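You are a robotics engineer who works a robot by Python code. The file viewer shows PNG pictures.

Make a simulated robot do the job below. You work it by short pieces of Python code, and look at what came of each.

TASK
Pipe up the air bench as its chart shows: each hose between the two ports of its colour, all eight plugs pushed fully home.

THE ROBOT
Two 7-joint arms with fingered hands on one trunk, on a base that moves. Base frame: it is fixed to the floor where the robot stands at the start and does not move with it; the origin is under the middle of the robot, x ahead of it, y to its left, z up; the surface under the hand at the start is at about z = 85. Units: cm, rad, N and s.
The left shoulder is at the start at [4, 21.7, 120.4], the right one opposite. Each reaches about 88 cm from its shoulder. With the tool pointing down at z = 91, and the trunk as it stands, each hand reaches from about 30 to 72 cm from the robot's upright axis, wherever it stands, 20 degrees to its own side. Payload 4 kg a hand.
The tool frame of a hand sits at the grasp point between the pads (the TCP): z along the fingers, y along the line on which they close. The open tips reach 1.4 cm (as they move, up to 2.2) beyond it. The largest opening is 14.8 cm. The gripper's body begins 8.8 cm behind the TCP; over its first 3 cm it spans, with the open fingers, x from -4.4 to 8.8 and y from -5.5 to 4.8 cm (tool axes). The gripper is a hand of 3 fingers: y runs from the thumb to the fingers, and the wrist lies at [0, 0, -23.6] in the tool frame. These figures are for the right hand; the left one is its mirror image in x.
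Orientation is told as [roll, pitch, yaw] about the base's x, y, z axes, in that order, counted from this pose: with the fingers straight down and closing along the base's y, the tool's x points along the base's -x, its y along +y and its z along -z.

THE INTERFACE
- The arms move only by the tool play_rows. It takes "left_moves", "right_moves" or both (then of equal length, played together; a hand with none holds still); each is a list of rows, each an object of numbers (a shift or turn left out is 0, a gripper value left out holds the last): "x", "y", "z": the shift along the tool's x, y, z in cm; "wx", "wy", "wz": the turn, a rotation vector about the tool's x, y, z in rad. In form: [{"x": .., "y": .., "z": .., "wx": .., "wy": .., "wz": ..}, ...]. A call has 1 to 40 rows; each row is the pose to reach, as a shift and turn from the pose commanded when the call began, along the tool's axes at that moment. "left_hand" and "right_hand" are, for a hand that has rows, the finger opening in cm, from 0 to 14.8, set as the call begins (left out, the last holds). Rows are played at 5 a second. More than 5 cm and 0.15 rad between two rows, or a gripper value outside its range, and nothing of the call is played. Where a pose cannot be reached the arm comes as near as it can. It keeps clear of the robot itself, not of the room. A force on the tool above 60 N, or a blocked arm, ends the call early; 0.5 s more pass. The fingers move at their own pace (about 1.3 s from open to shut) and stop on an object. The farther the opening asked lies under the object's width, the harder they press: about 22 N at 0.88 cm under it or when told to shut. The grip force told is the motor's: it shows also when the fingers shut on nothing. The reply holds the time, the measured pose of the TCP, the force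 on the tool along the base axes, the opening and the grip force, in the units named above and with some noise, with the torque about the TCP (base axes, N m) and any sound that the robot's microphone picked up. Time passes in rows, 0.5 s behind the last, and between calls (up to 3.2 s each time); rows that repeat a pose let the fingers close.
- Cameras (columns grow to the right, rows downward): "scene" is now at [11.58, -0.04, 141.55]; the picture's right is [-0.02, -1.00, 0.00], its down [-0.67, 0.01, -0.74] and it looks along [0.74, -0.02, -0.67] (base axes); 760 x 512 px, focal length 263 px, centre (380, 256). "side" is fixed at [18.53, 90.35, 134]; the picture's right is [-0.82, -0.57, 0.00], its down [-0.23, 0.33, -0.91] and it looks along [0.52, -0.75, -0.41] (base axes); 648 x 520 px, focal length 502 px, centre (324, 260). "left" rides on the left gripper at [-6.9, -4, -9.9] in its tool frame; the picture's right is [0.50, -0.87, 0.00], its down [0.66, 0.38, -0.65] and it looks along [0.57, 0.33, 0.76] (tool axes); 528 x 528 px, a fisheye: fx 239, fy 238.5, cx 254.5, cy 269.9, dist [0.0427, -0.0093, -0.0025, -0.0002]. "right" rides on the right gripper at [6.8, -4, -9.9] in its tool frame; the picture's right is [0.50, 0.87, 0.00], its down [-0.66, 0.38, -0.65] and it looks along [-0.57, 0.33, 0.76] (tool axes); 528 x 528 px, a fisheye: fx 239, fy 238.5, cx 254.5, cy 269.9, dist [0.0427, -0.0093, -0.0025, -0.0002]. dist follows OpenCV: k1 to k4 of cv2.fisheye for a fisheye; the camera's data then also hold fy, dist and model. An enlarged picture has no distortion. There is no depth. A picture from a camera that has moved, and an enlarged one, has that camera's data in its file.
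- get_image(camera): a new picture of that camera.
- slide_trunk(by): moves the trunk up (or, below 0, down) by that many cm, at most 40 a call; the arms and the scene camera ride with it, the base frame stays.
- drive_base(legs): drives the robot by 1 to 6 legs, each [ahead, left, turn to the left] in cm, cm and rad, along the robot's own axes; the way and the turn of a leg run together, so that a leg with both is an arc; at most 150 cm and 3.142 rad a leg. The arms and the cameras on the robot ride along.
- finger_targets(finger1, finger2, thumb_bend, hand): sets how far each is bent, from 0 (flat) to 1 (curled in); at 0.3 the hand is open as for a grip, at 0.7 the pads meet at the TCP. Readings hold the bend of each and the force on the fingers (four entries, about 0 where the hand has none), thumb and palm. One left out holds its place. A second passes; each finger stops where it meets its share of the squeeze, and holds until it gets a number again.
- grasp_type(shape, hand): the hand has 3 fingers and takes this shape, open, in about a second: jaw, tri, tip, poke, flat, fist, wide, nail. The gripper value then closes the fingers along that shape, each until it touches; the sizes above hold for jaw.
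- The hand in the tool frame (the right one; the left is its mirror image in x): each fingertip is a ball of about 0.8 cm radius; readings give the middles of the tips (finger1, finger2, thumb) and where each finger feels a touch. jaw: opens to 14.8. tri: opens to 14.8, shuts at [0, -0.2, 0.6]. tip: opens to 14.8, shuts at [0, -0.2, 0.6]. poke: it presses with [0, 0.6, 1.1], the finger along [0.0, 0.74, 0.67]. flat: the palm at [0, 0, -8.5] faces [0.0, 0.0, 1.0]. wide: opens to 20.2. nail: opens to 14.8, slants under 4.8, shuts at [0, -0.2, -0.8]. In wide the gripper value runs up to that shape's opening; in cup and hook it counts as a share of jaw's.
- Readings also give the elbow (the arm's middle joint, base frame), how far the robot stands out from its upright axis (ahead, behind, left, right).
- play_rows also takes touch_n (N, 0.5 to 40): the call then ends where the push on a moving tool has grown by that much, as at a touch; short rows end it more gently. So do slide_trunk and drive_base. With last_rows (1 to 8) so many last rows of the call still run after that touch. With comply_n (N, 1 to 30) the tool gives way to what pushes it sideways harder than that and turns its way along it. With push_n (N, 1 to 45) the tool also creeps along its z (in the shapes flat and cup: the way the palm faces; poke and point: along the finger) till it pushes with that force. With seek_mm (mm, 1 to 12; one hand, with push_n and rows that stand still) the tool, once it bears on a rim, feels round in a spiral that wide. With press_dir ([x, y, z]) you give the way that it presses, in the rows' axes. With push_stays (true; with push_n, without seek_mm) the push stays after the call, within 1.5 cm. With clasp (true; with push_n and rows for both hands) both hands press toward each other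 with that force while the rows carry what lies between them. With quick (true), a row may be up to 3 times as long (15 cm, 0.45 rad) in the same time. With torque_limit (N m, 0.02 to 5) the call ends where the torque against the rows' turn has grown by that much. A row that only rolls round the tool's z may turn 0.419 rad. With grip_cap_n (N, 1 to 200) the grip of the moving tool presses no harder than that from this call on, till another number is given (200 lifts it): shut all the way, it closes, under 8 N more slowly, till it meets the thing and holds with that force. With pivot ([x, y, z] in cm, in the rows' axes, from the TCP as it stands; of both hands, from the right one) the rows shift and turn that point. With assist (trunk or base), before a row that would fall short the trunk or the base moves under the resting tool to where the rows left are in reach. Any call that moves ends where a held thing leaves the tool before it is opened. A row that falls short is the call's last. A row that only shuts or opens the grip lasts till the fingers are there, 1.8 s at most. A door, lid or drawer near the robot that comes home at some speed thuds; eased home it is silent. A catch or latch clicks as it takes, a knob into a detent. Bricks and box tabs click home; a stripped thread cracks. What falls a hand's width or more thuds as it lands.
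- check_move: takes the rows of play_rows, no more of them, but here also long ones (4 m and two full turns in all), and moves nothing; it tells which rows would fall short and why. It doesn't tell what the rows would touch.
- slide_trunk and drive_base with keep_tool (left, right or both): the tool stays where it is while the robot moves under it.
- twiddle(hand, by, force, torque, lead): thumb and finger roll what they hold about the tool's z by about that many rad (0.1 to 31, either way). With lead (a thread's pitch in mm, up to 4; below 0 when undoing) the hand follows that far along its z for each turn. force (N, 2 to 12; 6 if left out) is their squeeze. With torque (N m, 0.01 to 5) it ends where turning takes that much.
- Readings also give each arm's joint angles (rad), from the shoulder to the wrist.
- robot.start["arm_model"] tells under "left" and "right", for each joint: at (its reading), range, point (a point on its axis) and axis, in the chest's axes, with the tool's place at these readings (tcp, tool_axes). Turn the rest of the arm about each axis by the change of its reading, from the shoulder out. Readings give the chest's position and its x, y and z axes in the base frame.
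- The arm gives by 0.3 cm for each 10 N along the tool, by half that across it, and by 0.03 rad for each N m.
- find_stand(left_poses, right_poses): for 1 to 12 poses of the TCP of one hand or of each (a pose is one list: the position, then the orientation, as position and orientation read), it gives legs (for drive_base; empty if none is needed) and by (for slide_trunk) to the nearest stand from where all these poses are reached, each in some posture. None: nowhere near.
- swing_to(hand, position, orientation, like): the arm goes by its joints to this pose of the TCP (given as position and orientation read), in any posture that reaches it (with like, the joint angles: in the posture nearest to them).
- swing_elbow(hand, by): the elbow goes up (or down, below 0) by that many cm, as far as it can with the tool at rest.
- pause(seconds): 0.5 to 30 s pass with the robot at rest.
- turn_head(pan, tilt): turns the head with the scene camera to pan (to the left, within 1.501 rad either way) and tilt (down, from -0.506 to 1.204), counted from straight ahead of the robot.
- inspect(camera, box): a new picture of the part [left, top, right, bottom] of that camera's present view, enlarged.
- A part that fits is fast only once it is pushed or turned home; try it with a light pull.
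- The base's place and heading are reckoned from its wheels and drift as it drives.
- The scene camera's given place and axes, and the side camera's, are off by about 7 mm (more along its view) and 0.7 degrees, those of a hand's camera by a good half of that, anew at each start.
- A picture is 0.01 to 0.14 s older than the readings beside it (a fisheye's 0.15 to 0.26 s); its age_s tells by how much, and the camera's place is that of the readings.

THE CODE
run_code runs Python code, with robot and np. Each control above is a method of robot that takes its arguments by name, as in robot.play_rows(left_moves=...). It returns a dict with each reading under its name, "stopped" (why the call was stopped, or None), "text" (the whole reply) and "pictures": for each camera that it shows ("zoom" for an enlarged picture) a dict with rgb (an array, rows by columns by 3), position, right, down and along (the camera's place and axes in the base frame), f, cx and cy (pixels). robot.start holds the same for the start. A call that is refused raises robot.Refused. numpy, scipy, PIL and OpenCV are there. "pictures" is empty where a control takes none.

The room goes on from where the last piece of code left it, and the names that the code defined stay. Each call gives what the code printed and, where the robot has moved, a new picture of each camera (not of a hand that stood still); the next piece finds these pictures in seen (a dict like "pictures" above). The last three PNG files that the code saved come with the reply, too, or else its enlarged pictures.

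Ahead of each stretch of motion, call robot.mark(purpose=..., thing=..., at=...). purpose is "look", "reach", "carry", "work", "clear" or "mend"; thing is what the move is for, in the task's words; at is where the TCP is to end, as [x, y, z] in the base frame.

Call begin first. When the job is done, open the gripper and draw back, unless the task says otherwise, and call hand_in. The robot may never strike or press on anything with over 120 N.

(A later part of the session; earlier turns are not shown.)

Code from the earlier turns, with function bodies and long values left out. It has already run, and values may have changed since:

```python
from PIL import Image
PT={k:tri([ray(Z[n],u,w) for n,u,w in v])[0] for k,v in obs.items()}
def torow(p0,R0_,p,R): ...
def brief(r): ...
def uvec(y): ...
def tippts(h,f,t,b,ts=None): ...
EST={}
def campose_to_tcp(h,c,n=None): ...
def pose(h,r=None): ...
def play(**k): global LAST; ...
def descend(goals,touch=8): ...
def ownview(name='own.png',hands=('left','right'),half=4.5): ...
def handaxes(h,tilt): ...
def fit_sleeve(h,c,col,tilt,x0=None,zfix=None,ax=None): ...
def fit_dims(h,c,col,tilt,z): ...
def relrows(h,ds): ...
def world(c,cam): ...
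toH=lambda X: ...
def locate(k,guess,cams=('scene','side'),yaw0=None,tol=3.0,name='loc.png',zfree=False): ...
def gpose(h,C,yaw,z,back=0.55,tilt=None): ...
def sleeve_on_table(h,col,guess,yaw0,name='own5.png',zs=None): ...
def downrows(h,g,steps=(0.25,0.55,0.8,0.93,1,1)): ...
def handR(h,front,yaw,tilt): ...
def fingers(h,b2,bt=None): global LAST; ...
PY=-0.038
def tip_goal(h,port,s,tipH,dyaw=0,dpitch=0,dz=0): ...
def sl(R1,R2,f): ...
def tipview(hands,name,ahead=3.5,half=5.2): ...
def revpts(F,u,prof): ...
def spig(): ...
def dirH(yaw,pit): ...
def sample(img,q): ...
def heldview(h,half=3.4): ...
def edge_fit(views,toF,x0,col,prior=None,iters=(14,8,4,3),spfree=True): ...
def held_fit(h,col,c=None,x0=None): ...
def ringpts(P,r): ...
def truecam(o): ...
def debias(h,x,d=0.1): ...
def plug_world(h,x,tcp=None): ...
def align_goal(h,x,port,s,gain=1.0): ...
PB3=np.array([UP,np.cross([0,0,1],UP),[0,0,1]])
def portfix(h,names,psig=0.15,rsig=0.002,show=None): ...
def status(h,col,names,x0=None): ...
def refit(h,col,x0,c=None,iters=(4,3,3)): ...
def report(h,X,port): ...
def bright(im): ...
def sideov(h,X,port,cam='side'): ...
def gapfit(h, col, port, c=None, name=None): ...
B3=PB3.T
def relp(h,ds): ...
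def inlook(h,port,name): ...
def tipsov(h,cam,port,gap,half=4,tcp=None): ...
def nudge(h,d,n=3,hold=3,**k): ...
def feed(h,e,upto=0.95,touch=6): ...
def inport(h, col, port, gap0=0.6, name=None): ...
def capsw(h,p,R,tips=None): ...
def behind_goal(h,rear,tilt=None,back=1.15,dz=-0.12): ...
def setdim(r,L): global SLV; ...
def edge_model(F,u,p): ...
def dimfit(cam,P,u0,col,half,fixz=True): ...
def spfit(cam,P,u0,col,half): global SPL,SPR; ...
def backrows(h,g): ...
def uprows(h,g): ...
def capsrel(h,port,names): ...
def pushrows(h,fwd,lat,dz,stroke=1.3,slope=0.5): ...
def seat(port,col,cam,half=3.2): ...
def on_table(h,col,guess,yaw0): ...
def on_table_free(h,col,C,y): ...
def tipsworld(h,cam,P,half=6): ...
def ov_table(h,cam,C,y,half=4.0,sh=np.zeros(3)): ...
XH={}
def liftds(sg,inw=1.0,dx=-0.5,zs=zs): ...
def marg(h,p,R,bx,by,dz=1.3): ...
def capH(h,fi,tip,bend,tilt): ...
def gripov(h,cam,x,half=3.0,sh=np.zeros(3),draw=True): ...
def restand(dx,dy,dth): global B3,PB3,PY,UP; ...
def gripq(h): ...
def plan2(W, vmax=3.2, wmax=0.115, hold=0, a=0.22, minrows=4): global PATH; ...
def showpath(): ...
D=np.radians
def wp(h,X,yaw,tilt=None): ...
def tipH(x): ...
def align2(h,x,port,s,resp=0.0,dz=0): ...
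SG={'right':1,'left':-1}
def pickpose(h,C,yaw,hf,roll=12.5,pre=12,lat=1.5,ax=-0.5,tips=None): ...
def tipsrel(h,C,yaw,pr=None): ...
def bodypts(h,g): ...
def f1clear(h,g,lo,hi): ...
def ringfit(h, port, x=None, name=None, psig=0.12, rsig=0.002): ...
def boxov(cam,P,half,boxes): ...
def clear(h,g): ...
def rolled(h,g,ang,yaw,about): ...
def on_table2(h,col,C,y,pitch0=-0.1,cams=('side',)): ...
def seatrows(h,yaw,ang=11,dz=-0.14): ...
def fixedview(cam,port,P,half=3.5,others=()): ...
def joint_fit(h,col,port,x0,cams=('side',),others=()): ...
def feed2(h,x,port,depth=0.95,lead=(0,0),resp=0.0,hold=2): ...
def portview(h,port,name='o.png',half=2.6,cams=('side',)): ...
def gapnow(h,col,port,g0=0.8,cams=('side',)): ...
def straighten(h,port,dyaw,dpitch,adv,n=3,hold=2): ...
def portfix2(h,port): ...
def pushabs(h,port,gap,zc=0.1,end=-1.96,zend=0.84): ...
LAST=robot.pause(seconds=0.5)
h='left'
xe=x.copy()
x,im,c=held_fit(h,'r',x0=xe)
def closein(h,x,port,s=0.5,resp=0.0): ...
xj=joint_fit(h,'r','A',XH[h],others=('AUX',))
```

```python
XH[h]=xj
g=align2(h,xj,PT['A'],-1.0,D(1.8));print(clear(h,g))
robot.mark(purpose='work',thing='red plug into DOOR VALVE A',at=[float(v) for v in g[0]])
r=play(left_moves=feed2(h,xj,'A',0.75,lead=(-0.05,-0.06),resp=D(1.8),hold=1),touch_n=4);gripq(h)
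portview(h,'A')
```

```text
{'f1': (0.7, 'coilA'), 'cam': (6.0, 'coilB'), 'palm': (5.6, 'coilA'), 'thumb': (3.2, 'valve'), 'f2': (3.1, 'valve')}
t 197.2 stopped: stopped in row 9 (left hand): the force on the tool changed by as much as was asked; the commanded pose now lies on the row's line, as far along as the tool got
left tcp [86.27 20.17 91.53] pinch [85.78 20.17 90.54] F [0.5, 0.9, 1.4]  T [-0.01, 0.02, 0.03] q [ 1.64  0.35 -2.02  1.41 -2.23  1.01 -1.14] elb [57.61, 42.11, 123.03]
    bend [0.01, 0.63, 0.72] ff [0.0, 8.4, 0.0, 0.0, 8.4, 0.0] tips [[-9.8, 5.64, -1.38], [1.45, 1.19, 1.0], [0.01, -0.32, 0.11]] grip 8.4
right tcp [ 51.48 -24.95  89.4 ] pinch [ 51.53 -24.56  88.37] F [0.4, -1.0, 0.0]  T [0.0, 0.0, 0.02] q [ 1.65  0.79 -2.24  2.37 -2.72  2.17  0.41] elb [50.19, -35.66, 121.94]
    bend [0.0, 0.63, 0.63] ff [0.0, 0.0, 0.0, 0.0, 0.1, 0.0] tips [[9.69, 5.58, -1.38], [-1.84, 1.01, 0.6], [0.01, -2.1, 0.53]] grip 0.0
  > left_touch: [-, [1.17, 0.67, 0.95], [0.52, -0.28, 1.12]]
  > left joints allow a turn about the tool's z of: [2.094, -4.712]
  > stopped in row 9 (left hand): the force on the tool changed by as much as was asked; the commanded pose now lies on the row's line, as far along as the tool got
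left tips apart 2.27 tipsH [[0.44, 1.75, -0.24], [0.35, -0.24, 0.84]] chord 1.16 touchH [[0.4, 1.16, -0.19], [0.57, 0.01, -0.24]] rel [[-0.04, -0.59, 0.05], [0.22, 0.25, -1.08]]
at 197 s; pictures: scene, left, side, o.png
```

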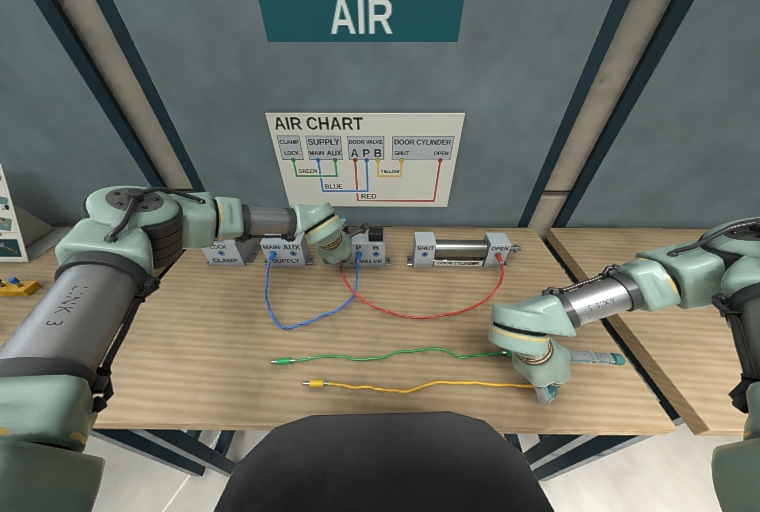

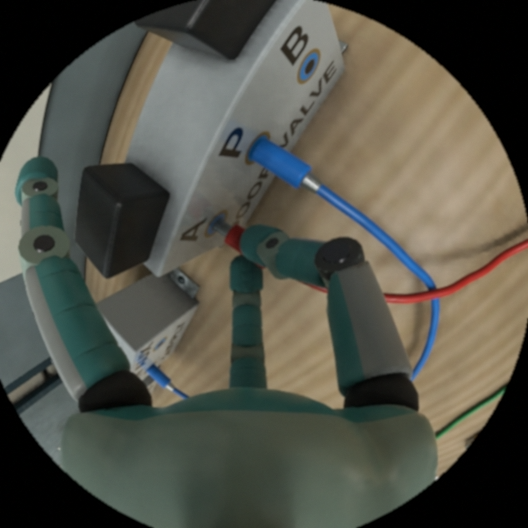

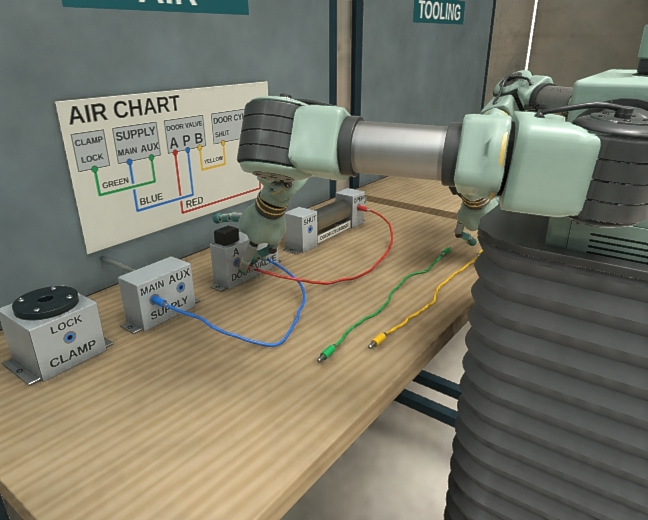

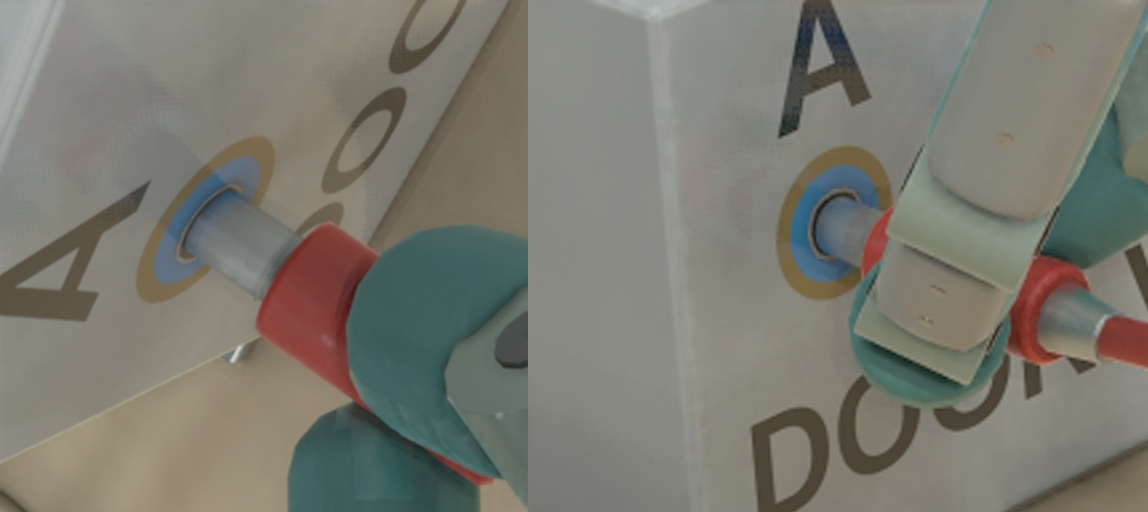

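```python
xg=gapnow(h,'r','A',g0=1.1)
```

```text
A gap 1.11 yaw,pitch [3.42 6.44] res 0.89
at 197 s; pictures: o.png
```

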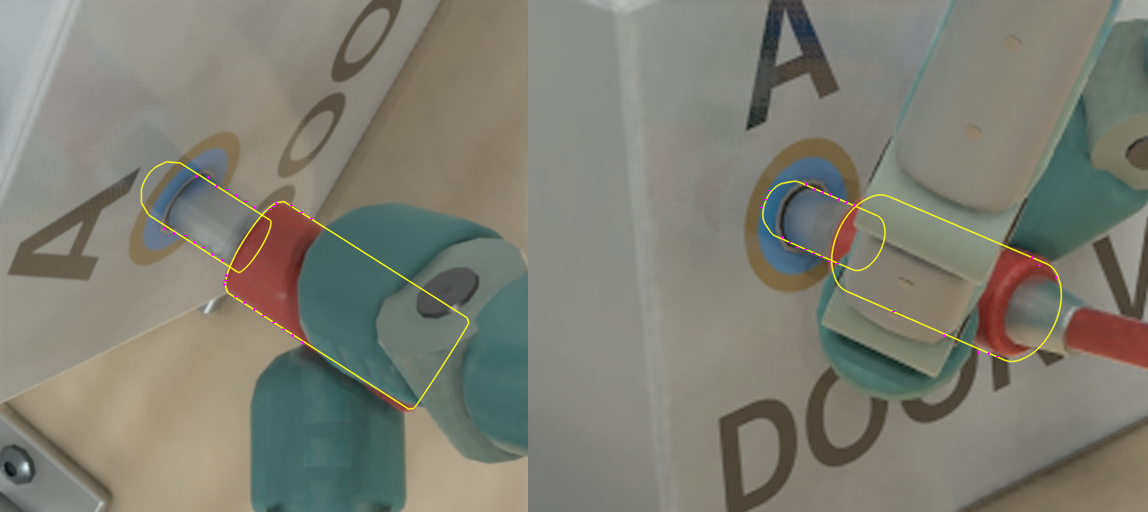

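```python
def feedon(h,xg,adv=0.62,arm=2.9,gain=0.9):
    l=np.tan(xg[1])*arm*gain;u=np.tan(xg[2])*arm*gain
    return relp(h,[[0,l*0.6,u*0.6],[0.05,l,u]]+[[adv*f,l,u+0.06*f] for f in(0.3,0.55,0.8,1,1,1)])
r=play(left_moves=feedon(h,xg),touch_n=7);gripq(h)
xg=gapnow(h,'r','A',g0=0.75)
```

```text
t 199.0 stopped: None
left tcp [86.83 20.24 92.01] pinch [86.34 20.24 91.02] F [-1.9, 1.0, -0.8] [-3.13, -0.45, -0.53] T [-0.02, 0.03, 0.03] q [ 1.64  0.35 -2.02  1.38 -2.2   1.   -1.18] elb [57.63, 42.11, 122.98]
    bend [0.01, 0.63, 0.72] ff [0.0, 8.2, 0.0, 0.0, 8.8, 0.0] tips [[-9.8, 5.64, -1.38], [1.49, 1.14, 1.07], [-0.04, -0.29, 0.31]] grip 8.2
right tcp [ 51.43 -24.96  89.42] pinch [ 51.48 -24.57  88.39] F [1.1, -0.5, -0.4] [-0.18, 0.13, -0.13] T [0.02, -0.02, 0.0] q [ 1.65  0.79 -2.24  2.37 -2.72  2.17  0.41] elb [50.19, -35.66, 121.94]
    bend [0.0, 0.63, 0.63] ff [0.0, 0.1, 0.0, 0.1, 0.0, 0.1] tips [[9.69, 5.58, -1.38], [-1.84, 1.01, 0.6], [0.01, -2.1, 0.53]] grip 0.1
  > left_touch: [-, [1.19, 0.73, 0.93], [0.36, -0.27, 1.08]]
  > left joints allow a turn about the tool's z of: [1.92, -4.712]
left tips apart 2.23 tipsH [[0.43, 1.72, -0.34], [0.51, -0.25, 0.7]] chord 1.31 touchH [[0.4, 1.22, -0.17], [0.66, -0.06, -0.13]] rel [[-0.03, -0.5, 0.16], [0.15, 0.19, -0.83]]
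A gap 0.71 yaw,pitch [-0.95  2.72] res 0.71
at 199 s; pictures: scene, left, side, o.png
```

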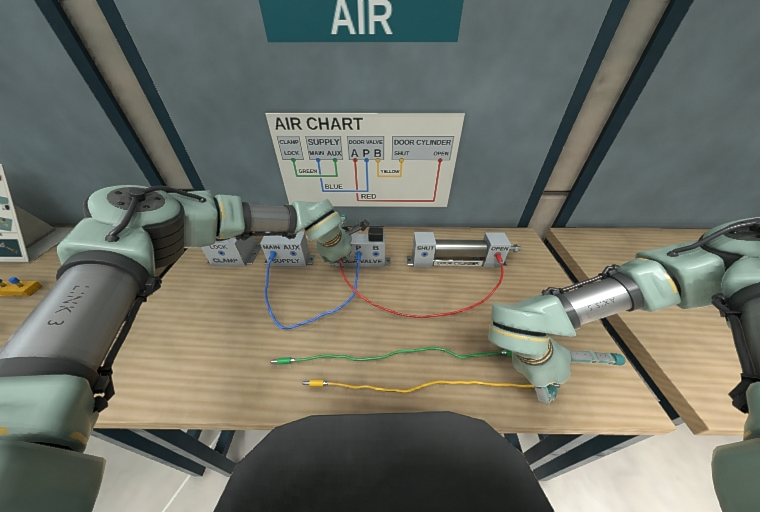

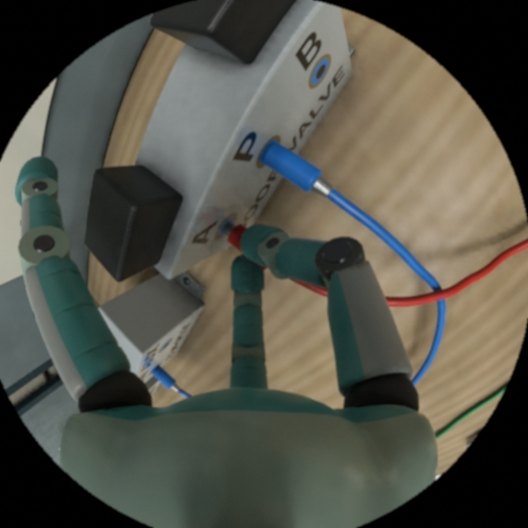

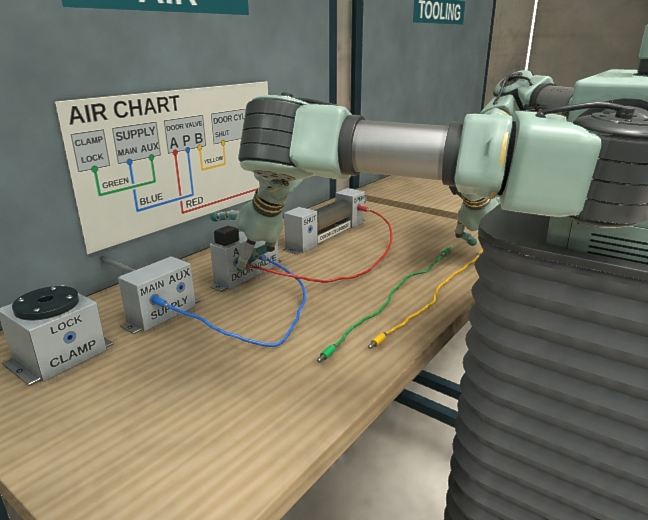

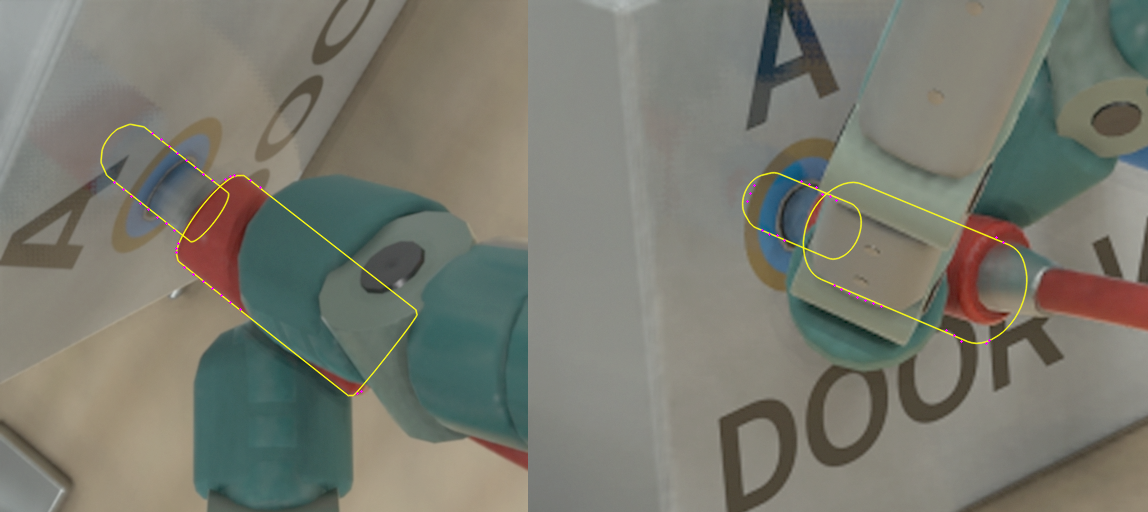

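```python
fingers('left',0.615,0.635)
def behind2(h,port,gap,tilt,back=1.25,dz=1.05):
    R2=handR(h,'f1',PY,D(tilt));m=capsw(h,np.zeros(3),R2).mean(0)
    return PT[port]+B3@[-2.86-gap-back,-SG[h]*0.17,dz]-m,R2
portfix2('left','A');g=behind2('left','A',0.72,36);print(PB3@(g[0]-pose('left')[0]),clear('left',g),clear('left',(g[0]+B3@[0.7,0,-0.95],g[1])))
portview('left','A')
```

```text
t 200.3 stopped: None
left tcp [86.95 20.29 92.03] pinch [86.45 20.3  91.05] F [0.8, -0.3, -0.6] [-0.69, -0.1, -0.2] T [0.0, -0.03, -0.01] q [ 1.64  0.35 -2.02  1.38 -2.2   1.   -1.18] elb [57.63, 42.11, 122.98]
    bend [0.01, 0.6, 0.62] ff [0.0, 0.0, 0.1, 0.1, 0.0, 0.0] tips [[-9.8, 5.64, -1.38], [2.22, 1.31, 0.75], [-0.02, -2.11, 0.51]] grip 0.1
right tcp [ 51.45 -24.96  89.41] pinch [ 51.5  -24.57  88.38] F [-0.4, 0.0, 0.0] [-0.05, -0.04, -0.1] T [0.01, 0.02, 0.0] q [ 1.65  0.79 -2.24  2.37 -2.72  2.17  0.41] elb [50.19, -35.66, 121.94]
    bend [0.0, 0.63, 0.63] ff [0.0, 0.0, 0.0, 0.0, 0.1, 0.1] tips [[9.69, 5.58, -1.38], [-1.84, 1.01, 0.6], [0.01, -2.1, 0.53]] grip 0.2
left A pose fix [-0.87 -1.2   2.12] res px [ 1.1 14.7 52.2]
[-2.06  1.64 -2.09] {'f1': (1.5, 'coilA'), 'cam': (8.6, 'coilB'), 'palm': (8.8, 'coilA'), 'thumb': (5.7, 'valve'), 'f2': (5.8, 'valve')} {'f1': (0.5, 'coilA'), 'cam': (7.6, 'coilB'), 'palm': (7.9, 'coilA'), 'thumb': (5.0, 'valve'), 'f2': (5.1, 'valve')}
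at 200 s; pictures: scene, left, side, o.png
```

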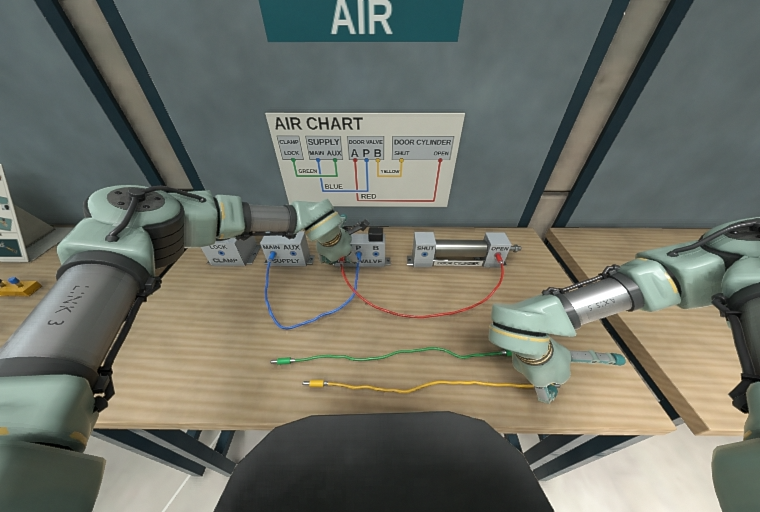

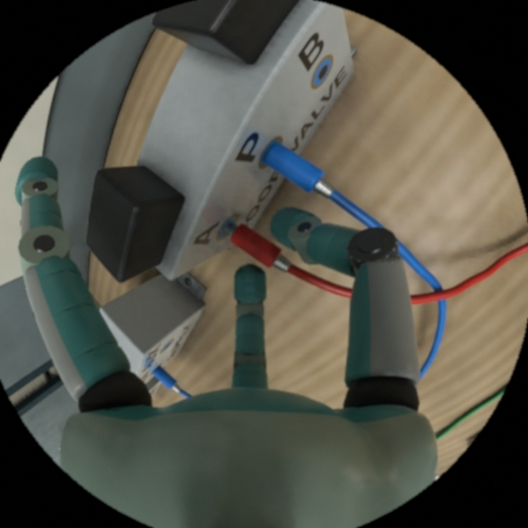

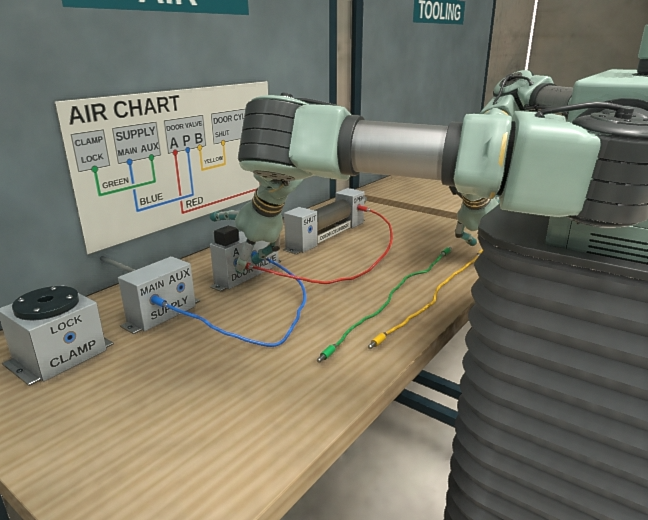

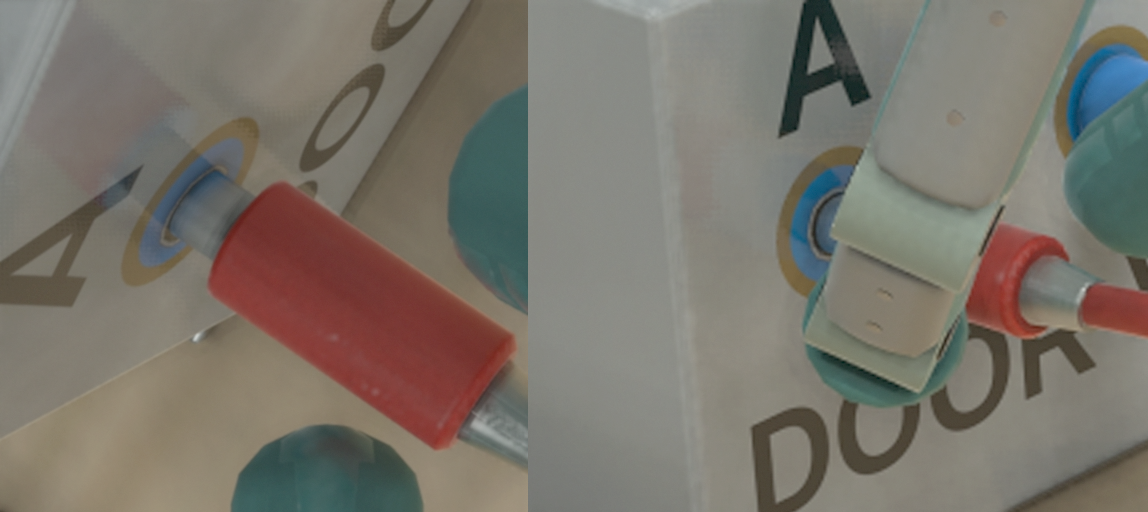

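```python
portfix('left',['B']);g=behind2('left','A',0.72,36);d=PB3@(g[0]-pose('left')[0]);print(d)
assert abs(d[1])<0.8 and abs(d[2])<0.8 and -3.6<d[0]<-2
robot.mark(purpose='work',thing='red plug into DOOR VALVE A',at=[float(v) for v in g[0]])
r=play(left_moves=uprows('left',g))
fingers('left',0.705,0.72)
```

```text
left ports ['B'] pose fix [-0.02  0.02 -0.08] [0.1  0.07 0.14] res 0.18
[-2.91  0.42  0.11]
t 201.6 stopped: None
left tcp [84.   20.97 92.13] pinch [83.61 20.95 91.1 ] F [1.2, 0.6, 0.3]  T [0.02, -0.04, 0.02] q [ 1.66  0.41 -2.06  1.61 -2.52  1.09 -0.85] elb [57.19, 44.06, 123.44]
    bend [0.01, 0.61, 0.62] ff [0.0, 0.0, 0.1, 0.0, 0.1, 0.0] tips [[-9.8, 5.64, -1.38], [2.12, 1.17, 0.68], [-0.02, -2.11, 0.51]] grip 0.0
right tcp [ 51.46 -24.96  89.41] pinch [ 51.51 -24.57  88.38] F [-0.4, 0.7, -0.3]  T [0.01, 0.02, 0.02] q [ 1.65  0.79 -2.24  2.37 -2.72  2.17  0.41] elb [50.19, -35.66, 121.94]
    bend [0.0, 0.63, 0.63] ff [0.0, 0.0, 0.0, 0.1, 0.0, 0.0] tips [[9.69, 5.58, -1.38], [-1.84, 1.01, 0.6], [0.01, -2.1, 0.53]] grip 0.1
  > left joints allow a turn about the tool's z of: [2.618, -4.363]
t 202.5 stopped: None
left tcp [83.99 20.94 92.14] pinch [83.6  20.92 91.11] F [0.1, 0.2, 0.2] [-0.07, -0.26, 0.24] T [0.06, -0.01, -0.04] q [ 1.66  0.4  -2.05  1.61 -2.52  1.09 -0.85] elb [57.19, 44.06, 123.44]
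    bend [0.01, 0.68, 0.71] ff [0.0, 0.0, 0.0, 0.1, 0.0, 0.1] tips [[-9.8, 5.64, -1.38], [0.94, 0.51, 0.67], [-0.01, -0.56, 0.47]] grip 0.1
right tcp [ 51.44 -24.95  89.42] pinch [ 51.49 -24.56  88.39] F [-0.2, 0.5, -0.3] [-0.2, -0.16, 0.06] T [0.01, -0.01, 0.02] q [ 1.65  0.79 -2.24  2.37 -2.72  2.17  0.41] elb [50.19, -35.66, 121.94]
    bend [0.0, 0.63, 0.63] ff [0.0, 0.1, 0.0, 0.0, 0.1, 0.0] tips [[9.69, 5.58, -1.38], [-1.84, 1.01, 0.6], [0.01, -2.1, 0.53]] grip 0.0
at 203 s; pictures: scene, left, side, 1072_zoom.png
```

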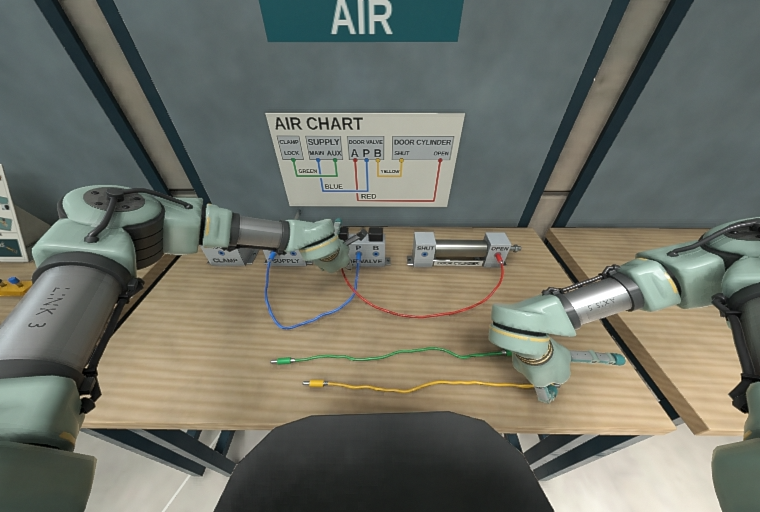

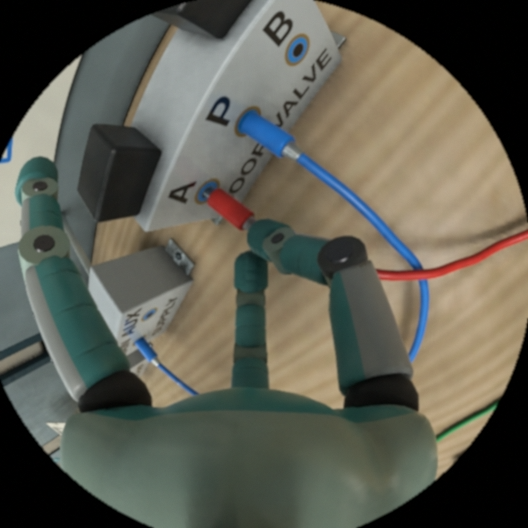

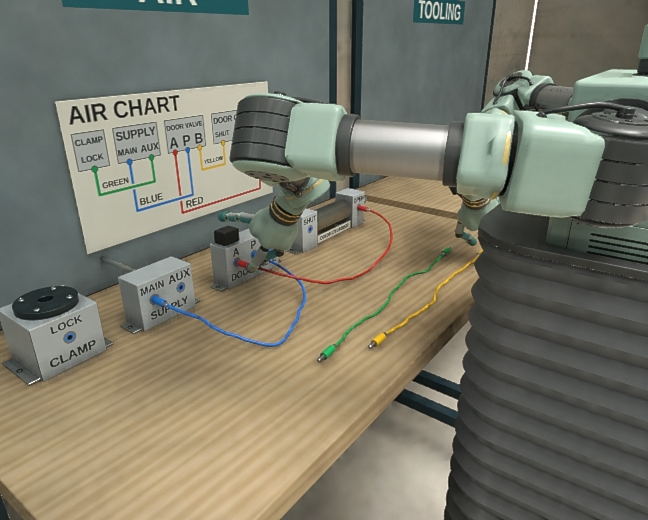

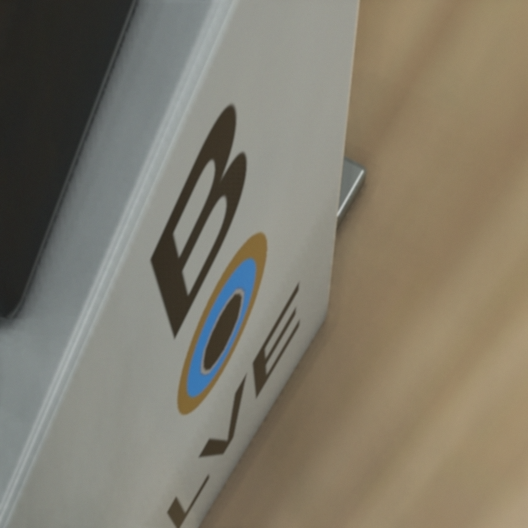

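```python
print(LAST['left_fingertips'])
portfix2('left','A');portfix('left',['B']);p,R=EST['left']
print('caps',[PB3@(c-PT['A']) for c in capsw('left',p,R)],[PB3@(c-PT['A']) for c in capsw('left',p,R,LAST['left_fingertips'][1:])])
Image.fromarray(np.hstack([tipsov('left','left','A',0.72)[:512],tipsov('left','side','A',0.72,tcp=EST['left'])[:512]])).save('o.png')
```

```text
[[-9.8, 5.64, -1.38], [0.94, 0.51, 0.67], [-0.01, -0.56, 0.47]]
left A pose fix [-0.03 -0.02  0.11] res px [0.1 0.4 3.8]
left ports ['B'] pose fix [ 0.02 -0.09  0.08] [-0.22 -0.14 -0.03] res 0.31
caps [array([-4.61,  1.07,  1.05]), array([-5.01, -0.52,  1.11])] [array([-5.15,  1.01,  0.6 ]), array([-5.03, -0.71,  0.98])]
f2 cap centre [-5.18  1.11  0.52]
th cap centre [-5.06 -0.61  0.9 ]
at 203 s; pictures: o.png
```

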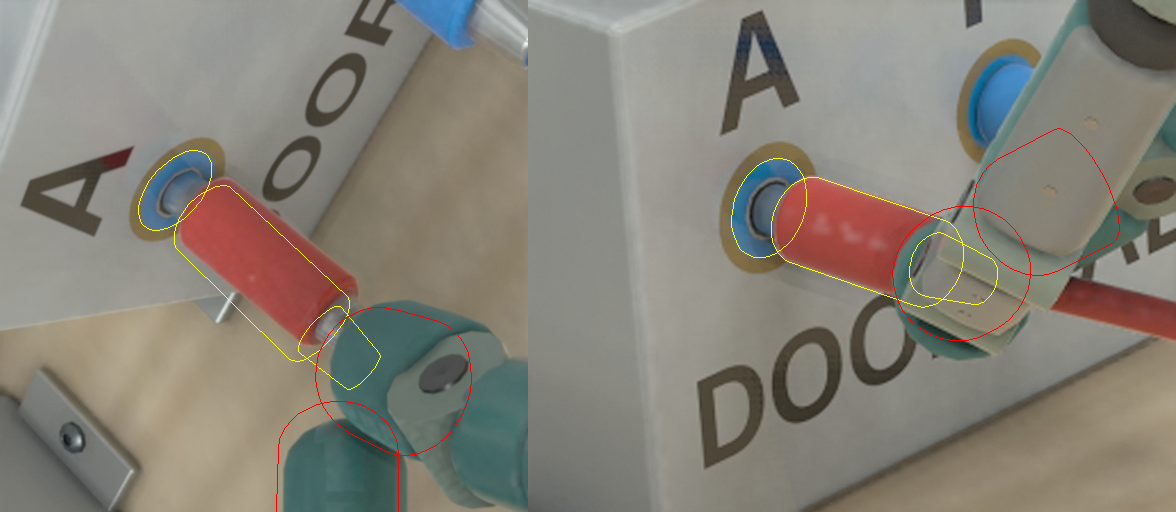

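```python
LAST=robot.pause(seconds=0.5);brief(LAST);portfix('left',['B'])
Image.fromarray(np.hstack([tipsov('left','left','A',0.72)[:512],tipsov('left','side','A',0.72,tcp=EST['left'])[:512]])).save('o.png')
```

```text
t 203.0 stopped: None
left tcp [83.99 20.94 92.14] pinch [83.6  20.92 91.11] F [0.4, -0.4, 0.8] [0.07, 0.11, -0.08] T [0.01, -0.02, -0.02] q [ 1.66  0.4  -2.05  1.61 -2.52  1.09 -0.85] elb [57.19, 44.06, 123.44]
    bend [0.01, 0.68, 0.72] ff [0.1, 0.0, 0.0, 0.0, 0.1, 0.0] tips [[-9.8, 5.64, -1.38], [0.94, 0.51, 0.67], [-0.01, -0.56, 0.47]] grip 0.1
right tcp [ 51.45 -24.95  89.42] pinch [ 51.5  -24.56  88.39] F [-0.9, 0.7, -0.1] [-0.22, 0.05, -0.08] T [0.02, 0.01, 0.01] q [ 1.65  0.79 -2.24  2.37 -2.72  2.17  0.41] elb [50.19, -35.66, 121.94]
    bend [0.0, 0.63, 0.63] ff [0.0, 0.1, 0.0, 0.1, 0.0, 0.0] tips [[9.69, 5.58, -1.38], [-1.84, 1.01, 0.6], [0.01, -2.1, 0.53]] grip 0.0
left ports ['B'] pose fix [ 0.01 -0.09  0.11] [-0.23 -0.12 -0.03] res 0.3
f2 cap centre [-5.18  1.11  0.52]
th cap centre [-5.06 -0.61  0.9 ]
at 203 s; pictures: scene, side, o.png
```

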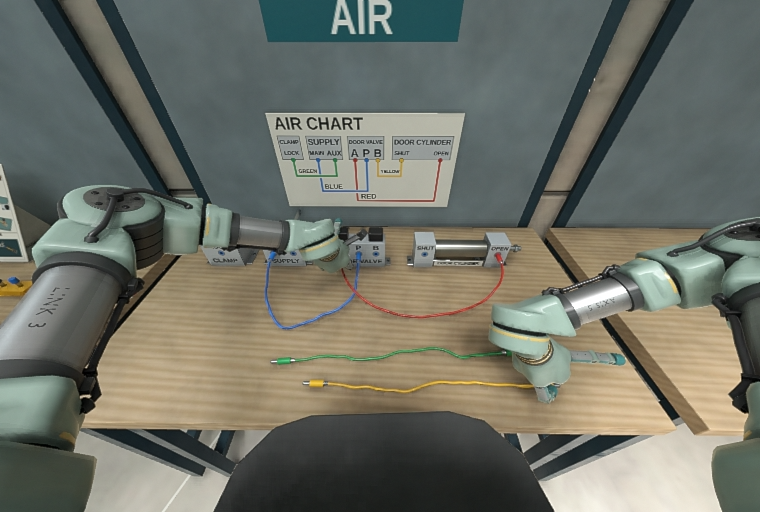

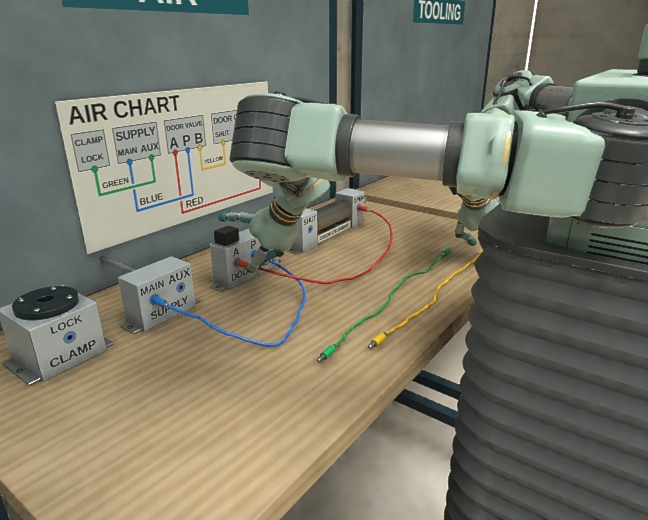

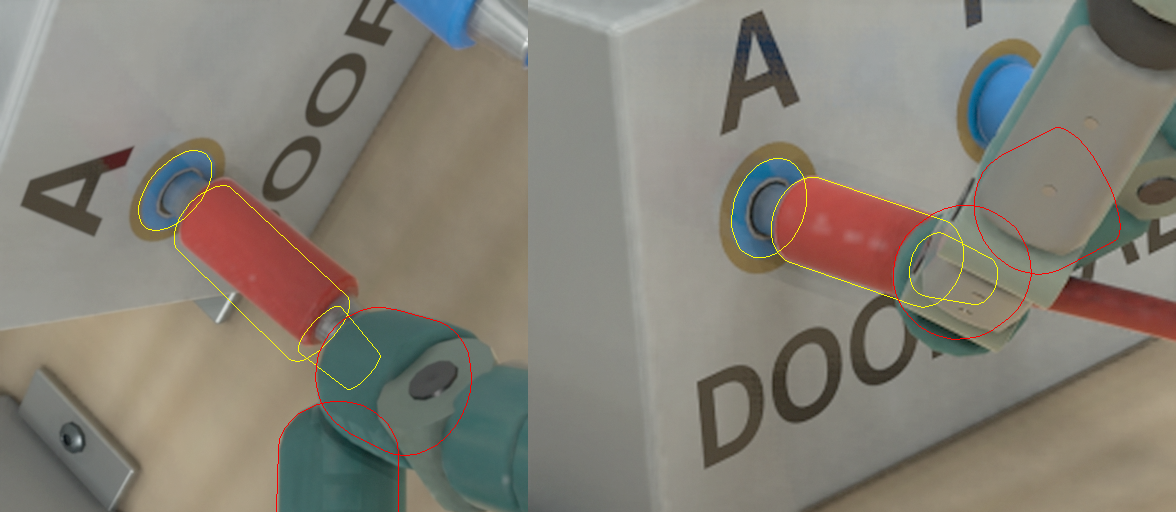

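```python
def pushabs(h,port,gap,zc=0.1,end=-1.96,zend=0.84,lat0=0.29,lat1=0.41):
    p,R=pose(h);m=PB3@(capsw(h,p,R).mean(0)-PT[port]);s=-SG[h]
    A=np.array([-2.86-gap-0.55,s*lat0,zc]);B=np.array([end,s*lat1,zend]);d=A-m;print('caps now',m,'to contact',d,clear(h,(p+B3@d,R)))
    assert abs(d[1])<0.6 and -1.5<d[2]<-0.4 and 0.1<d[0]<1.4
    ds=[d*f for f in np.array([[0.15,0.5,0.35],[0.4,1,0.75],[0.7,1,1],[1,1,1]])];n=int(np.ceil((B[0]-A[0])/0.24))
    for i in range(1,n+1):
        f=i/n;ds.append(A+(B-A)*[f,f,max(0,f-0.06)/0.94]-m)
    return relp(h,ds+[ds[-1]]*2)
r=play(left_moves=pushabs('left','A',0.72,zc=0.15,zend=0.85,lat0=0.17,lat1=0.35),touch_n=25)
```

```text
caps now [-4.83  0.28  1.11] to contact [ 0.7  -0.11 -0.96] {'f1': (0.6, 'coilA'), 'cam': (7.6, 'coilB'), 'palm': (7.9, 'coilA'), 'thumb': (5.0, 'valve'), 'f2': (5.1, 'valve')}
t 206.3 stopped: stopped in row 14 (left hand): the force on the tool changed by as much as was asked; the commanded pose now lies on the row's line, as far along as the tool got
left tcp [85.29 20.48 91.48] pinch [84.88 20.46 90.46] F [-10.8, -0.8, 2.1]  T [0.02, 0.1, 0.09] q [ 1.64  0.38 -2.04  1.52 -2.45  1.05 -0.92] elb [57.31, 42.91, 122.63]
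    bend [0.01, 0.68, 0.72] ff [0.0, 8.8, 0.0, 0.0, 7.2, 0.0] tips [[-9.8, 5.64, -1.38], [0.84, 0.81, 0.64], [-0.03, -0.29, 0.46]] grip 8.0
right tcp [ 51.44 -24.96  89.41] pinch [ 51.49 -24.57  88.38] F [-0.7, -0.6, -0.2]  T [0.03, 0.0, -0.01] q [ 1.65  0.79 -2.23  2.37 -2.72  2.17  0.41] elb [50.19, -35.66, 121.94]
    bend [0.0, 0.63, 0.63] ff [0.0, 0.0, 0.1, 0.0, 0.1, 0.0] tips [[9.69, 5.58, -1.38], [-1.84, 1.01, 0.6], [0.01, -2.1, 0.53]] grip 0.1
  > left_touch: [-, [0.52, 0.51, 1.12], [0.04, -0.04, 1.05]]
  > left joints allow a turn about the tool's z of: [2.443, -4.363]
  > stopped in row 14 (left hand): the force on the tool changed by as much as was asked; the commanded pose now lies on the row's line, as far along as the tool got
at 206 s; pictures: scene, left, side
```

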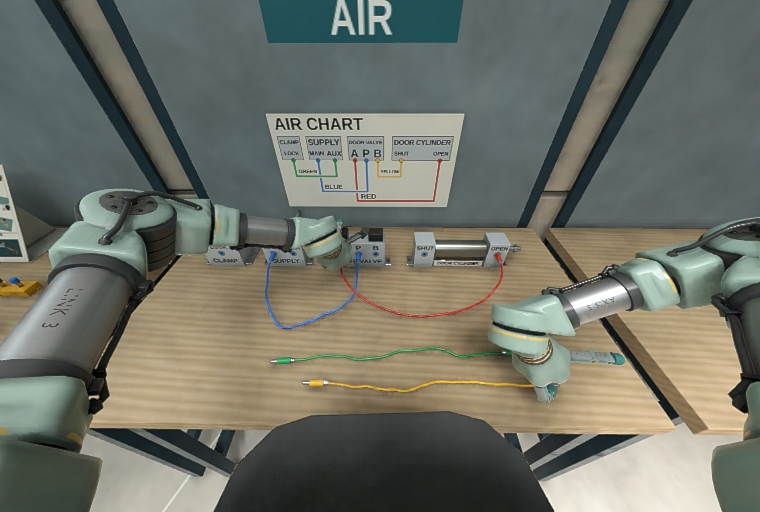

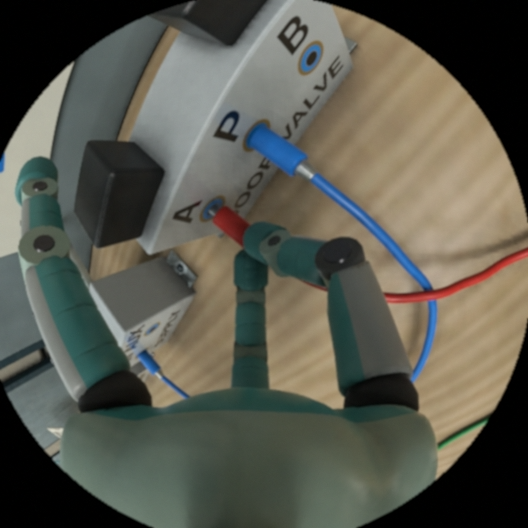

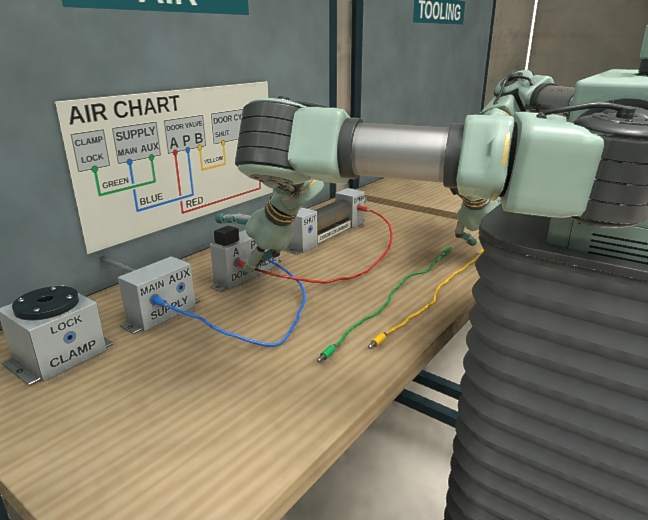

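```python
xg=gapnow('left','r','A',g0=0.6);portfix('left',['B']);p,R=EST['left']
print('caps',[PB3@(c-PT['A']) for c in capsw('left',p,R)],'touch',[PB3@(p+R@np.array(t)-PT['A']) for t in LAST['left_touch'][1:]])
Image.fromarray(np.hstack([tipsov('left','left','A',0.6)[:512],tipsov('left','side','A',0.6,tcp=EST['left'])[:512]])).save('o2.png')
```

```text
A gap 0.61 yaw,pitch [1.82 5.58] res 0.61
left ports ['B'] pose fix [0.26 0.1  0.01] [ 0.16 -0.25  0.32] res 0.43
caps [array([-3.33,  0.7 ,  0.38]), array([-3.73, -0.89,  0.44])] touch [array([-3.31,  0.27, -0.06]), array([-3.24, -0.44,  0.1 ])]
f2 cap centre [-3.97  0.75  0.07]
th cap centre [-3.9  -0.96  0.39]
at 206 s; pictures: o.png, o2.png
```

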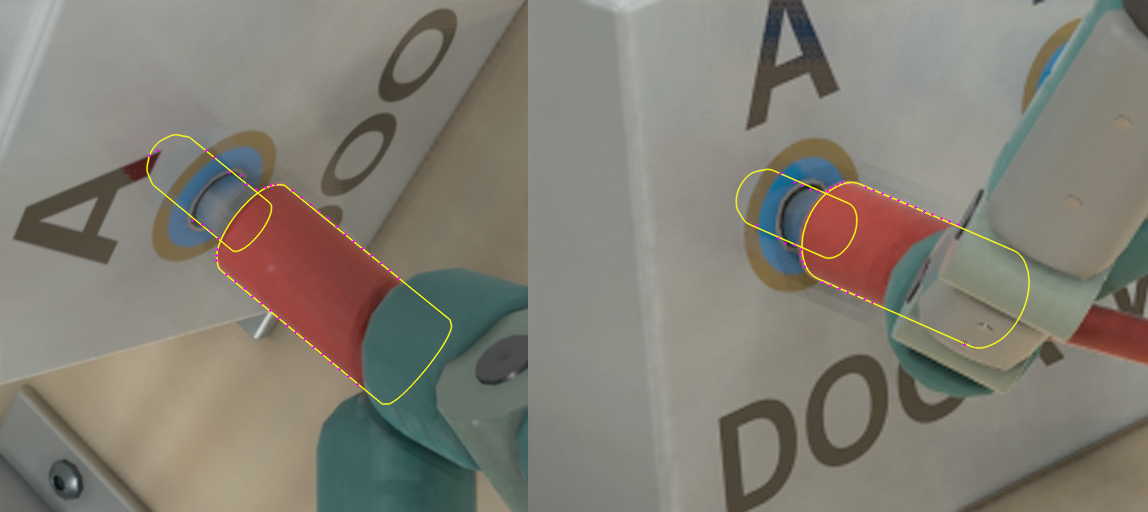

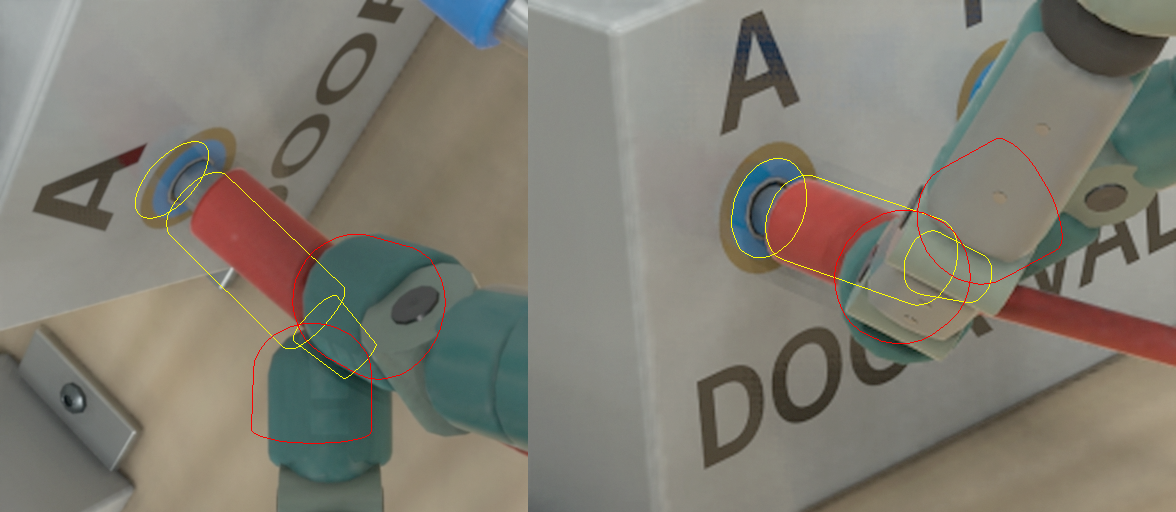

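```python
EST.clear()
ds=[[0.02,0.1,0.2],[0.05,0.22,0.42],[0.15,0.28,0.55],[0.35,0.32,0.67],[0.55,0.35,0.78],[0.75,0.37,0.87],[0.92,0.38,0.94]];ds+=[ds[-1]]*2
r=play(left_moves=relp('left',ds),touch_n=18)
xg=gapnow('left','r','A',g0=0.1 if 'snap' in r['text'] else 0.6)
```

```text
t 208.9 stopped: None
left tcp [86.53 20.99 92.29] pinch [86.14 20.97 91.26] F [0.2, -0.3, -0.5] [-4.59, 0.45, 1.2] T [0.0, 0.02, 0.02] q [ 1.64  0.38 -2.04  1.49 -2.43  1.04 -0.94] elb [57.42, 43.06, 123.13]
    bend [0.01, 0.68, 0.73] ff [0.0, 0.0, 0.0, 0.0, 0.0, 0.0] tips [[-9.8, 5.64, -1.38], [0.72, 0.83, 0.72], [-0.01, 0.15, -0.07]] grip 0.0
right tcp [ 51.46 -24.97  89.4 ] pinch [ 51.51 -24.58  88.37] F [-0.2, 0.7, -0.4] [0.23, 0.15, 0.11] T [0.02, 0.01, -0.02] q [ 1.65  0.79 -2.24  2.37 -2.72  2.17  0.41] elb [50.19, -35.66, 121.94]
    bend [0.0, 0.63, 0.63] ff [0.0, 0.1, 0.0, 0.1, 0.1, 0.0] tips [[9.69, 5.58, -1.38], [-1.84, 1.01, 0.6], [0.01, -2.1, 0.53]] grip 0.1
  > left joints allow a turn about the tool's z of: [2.443, -4.363]
A gap 0.63 yaw,pitch [-0.38  1.79] res 0.6
at 209 s; pictures: scene, left, side, o.png
```

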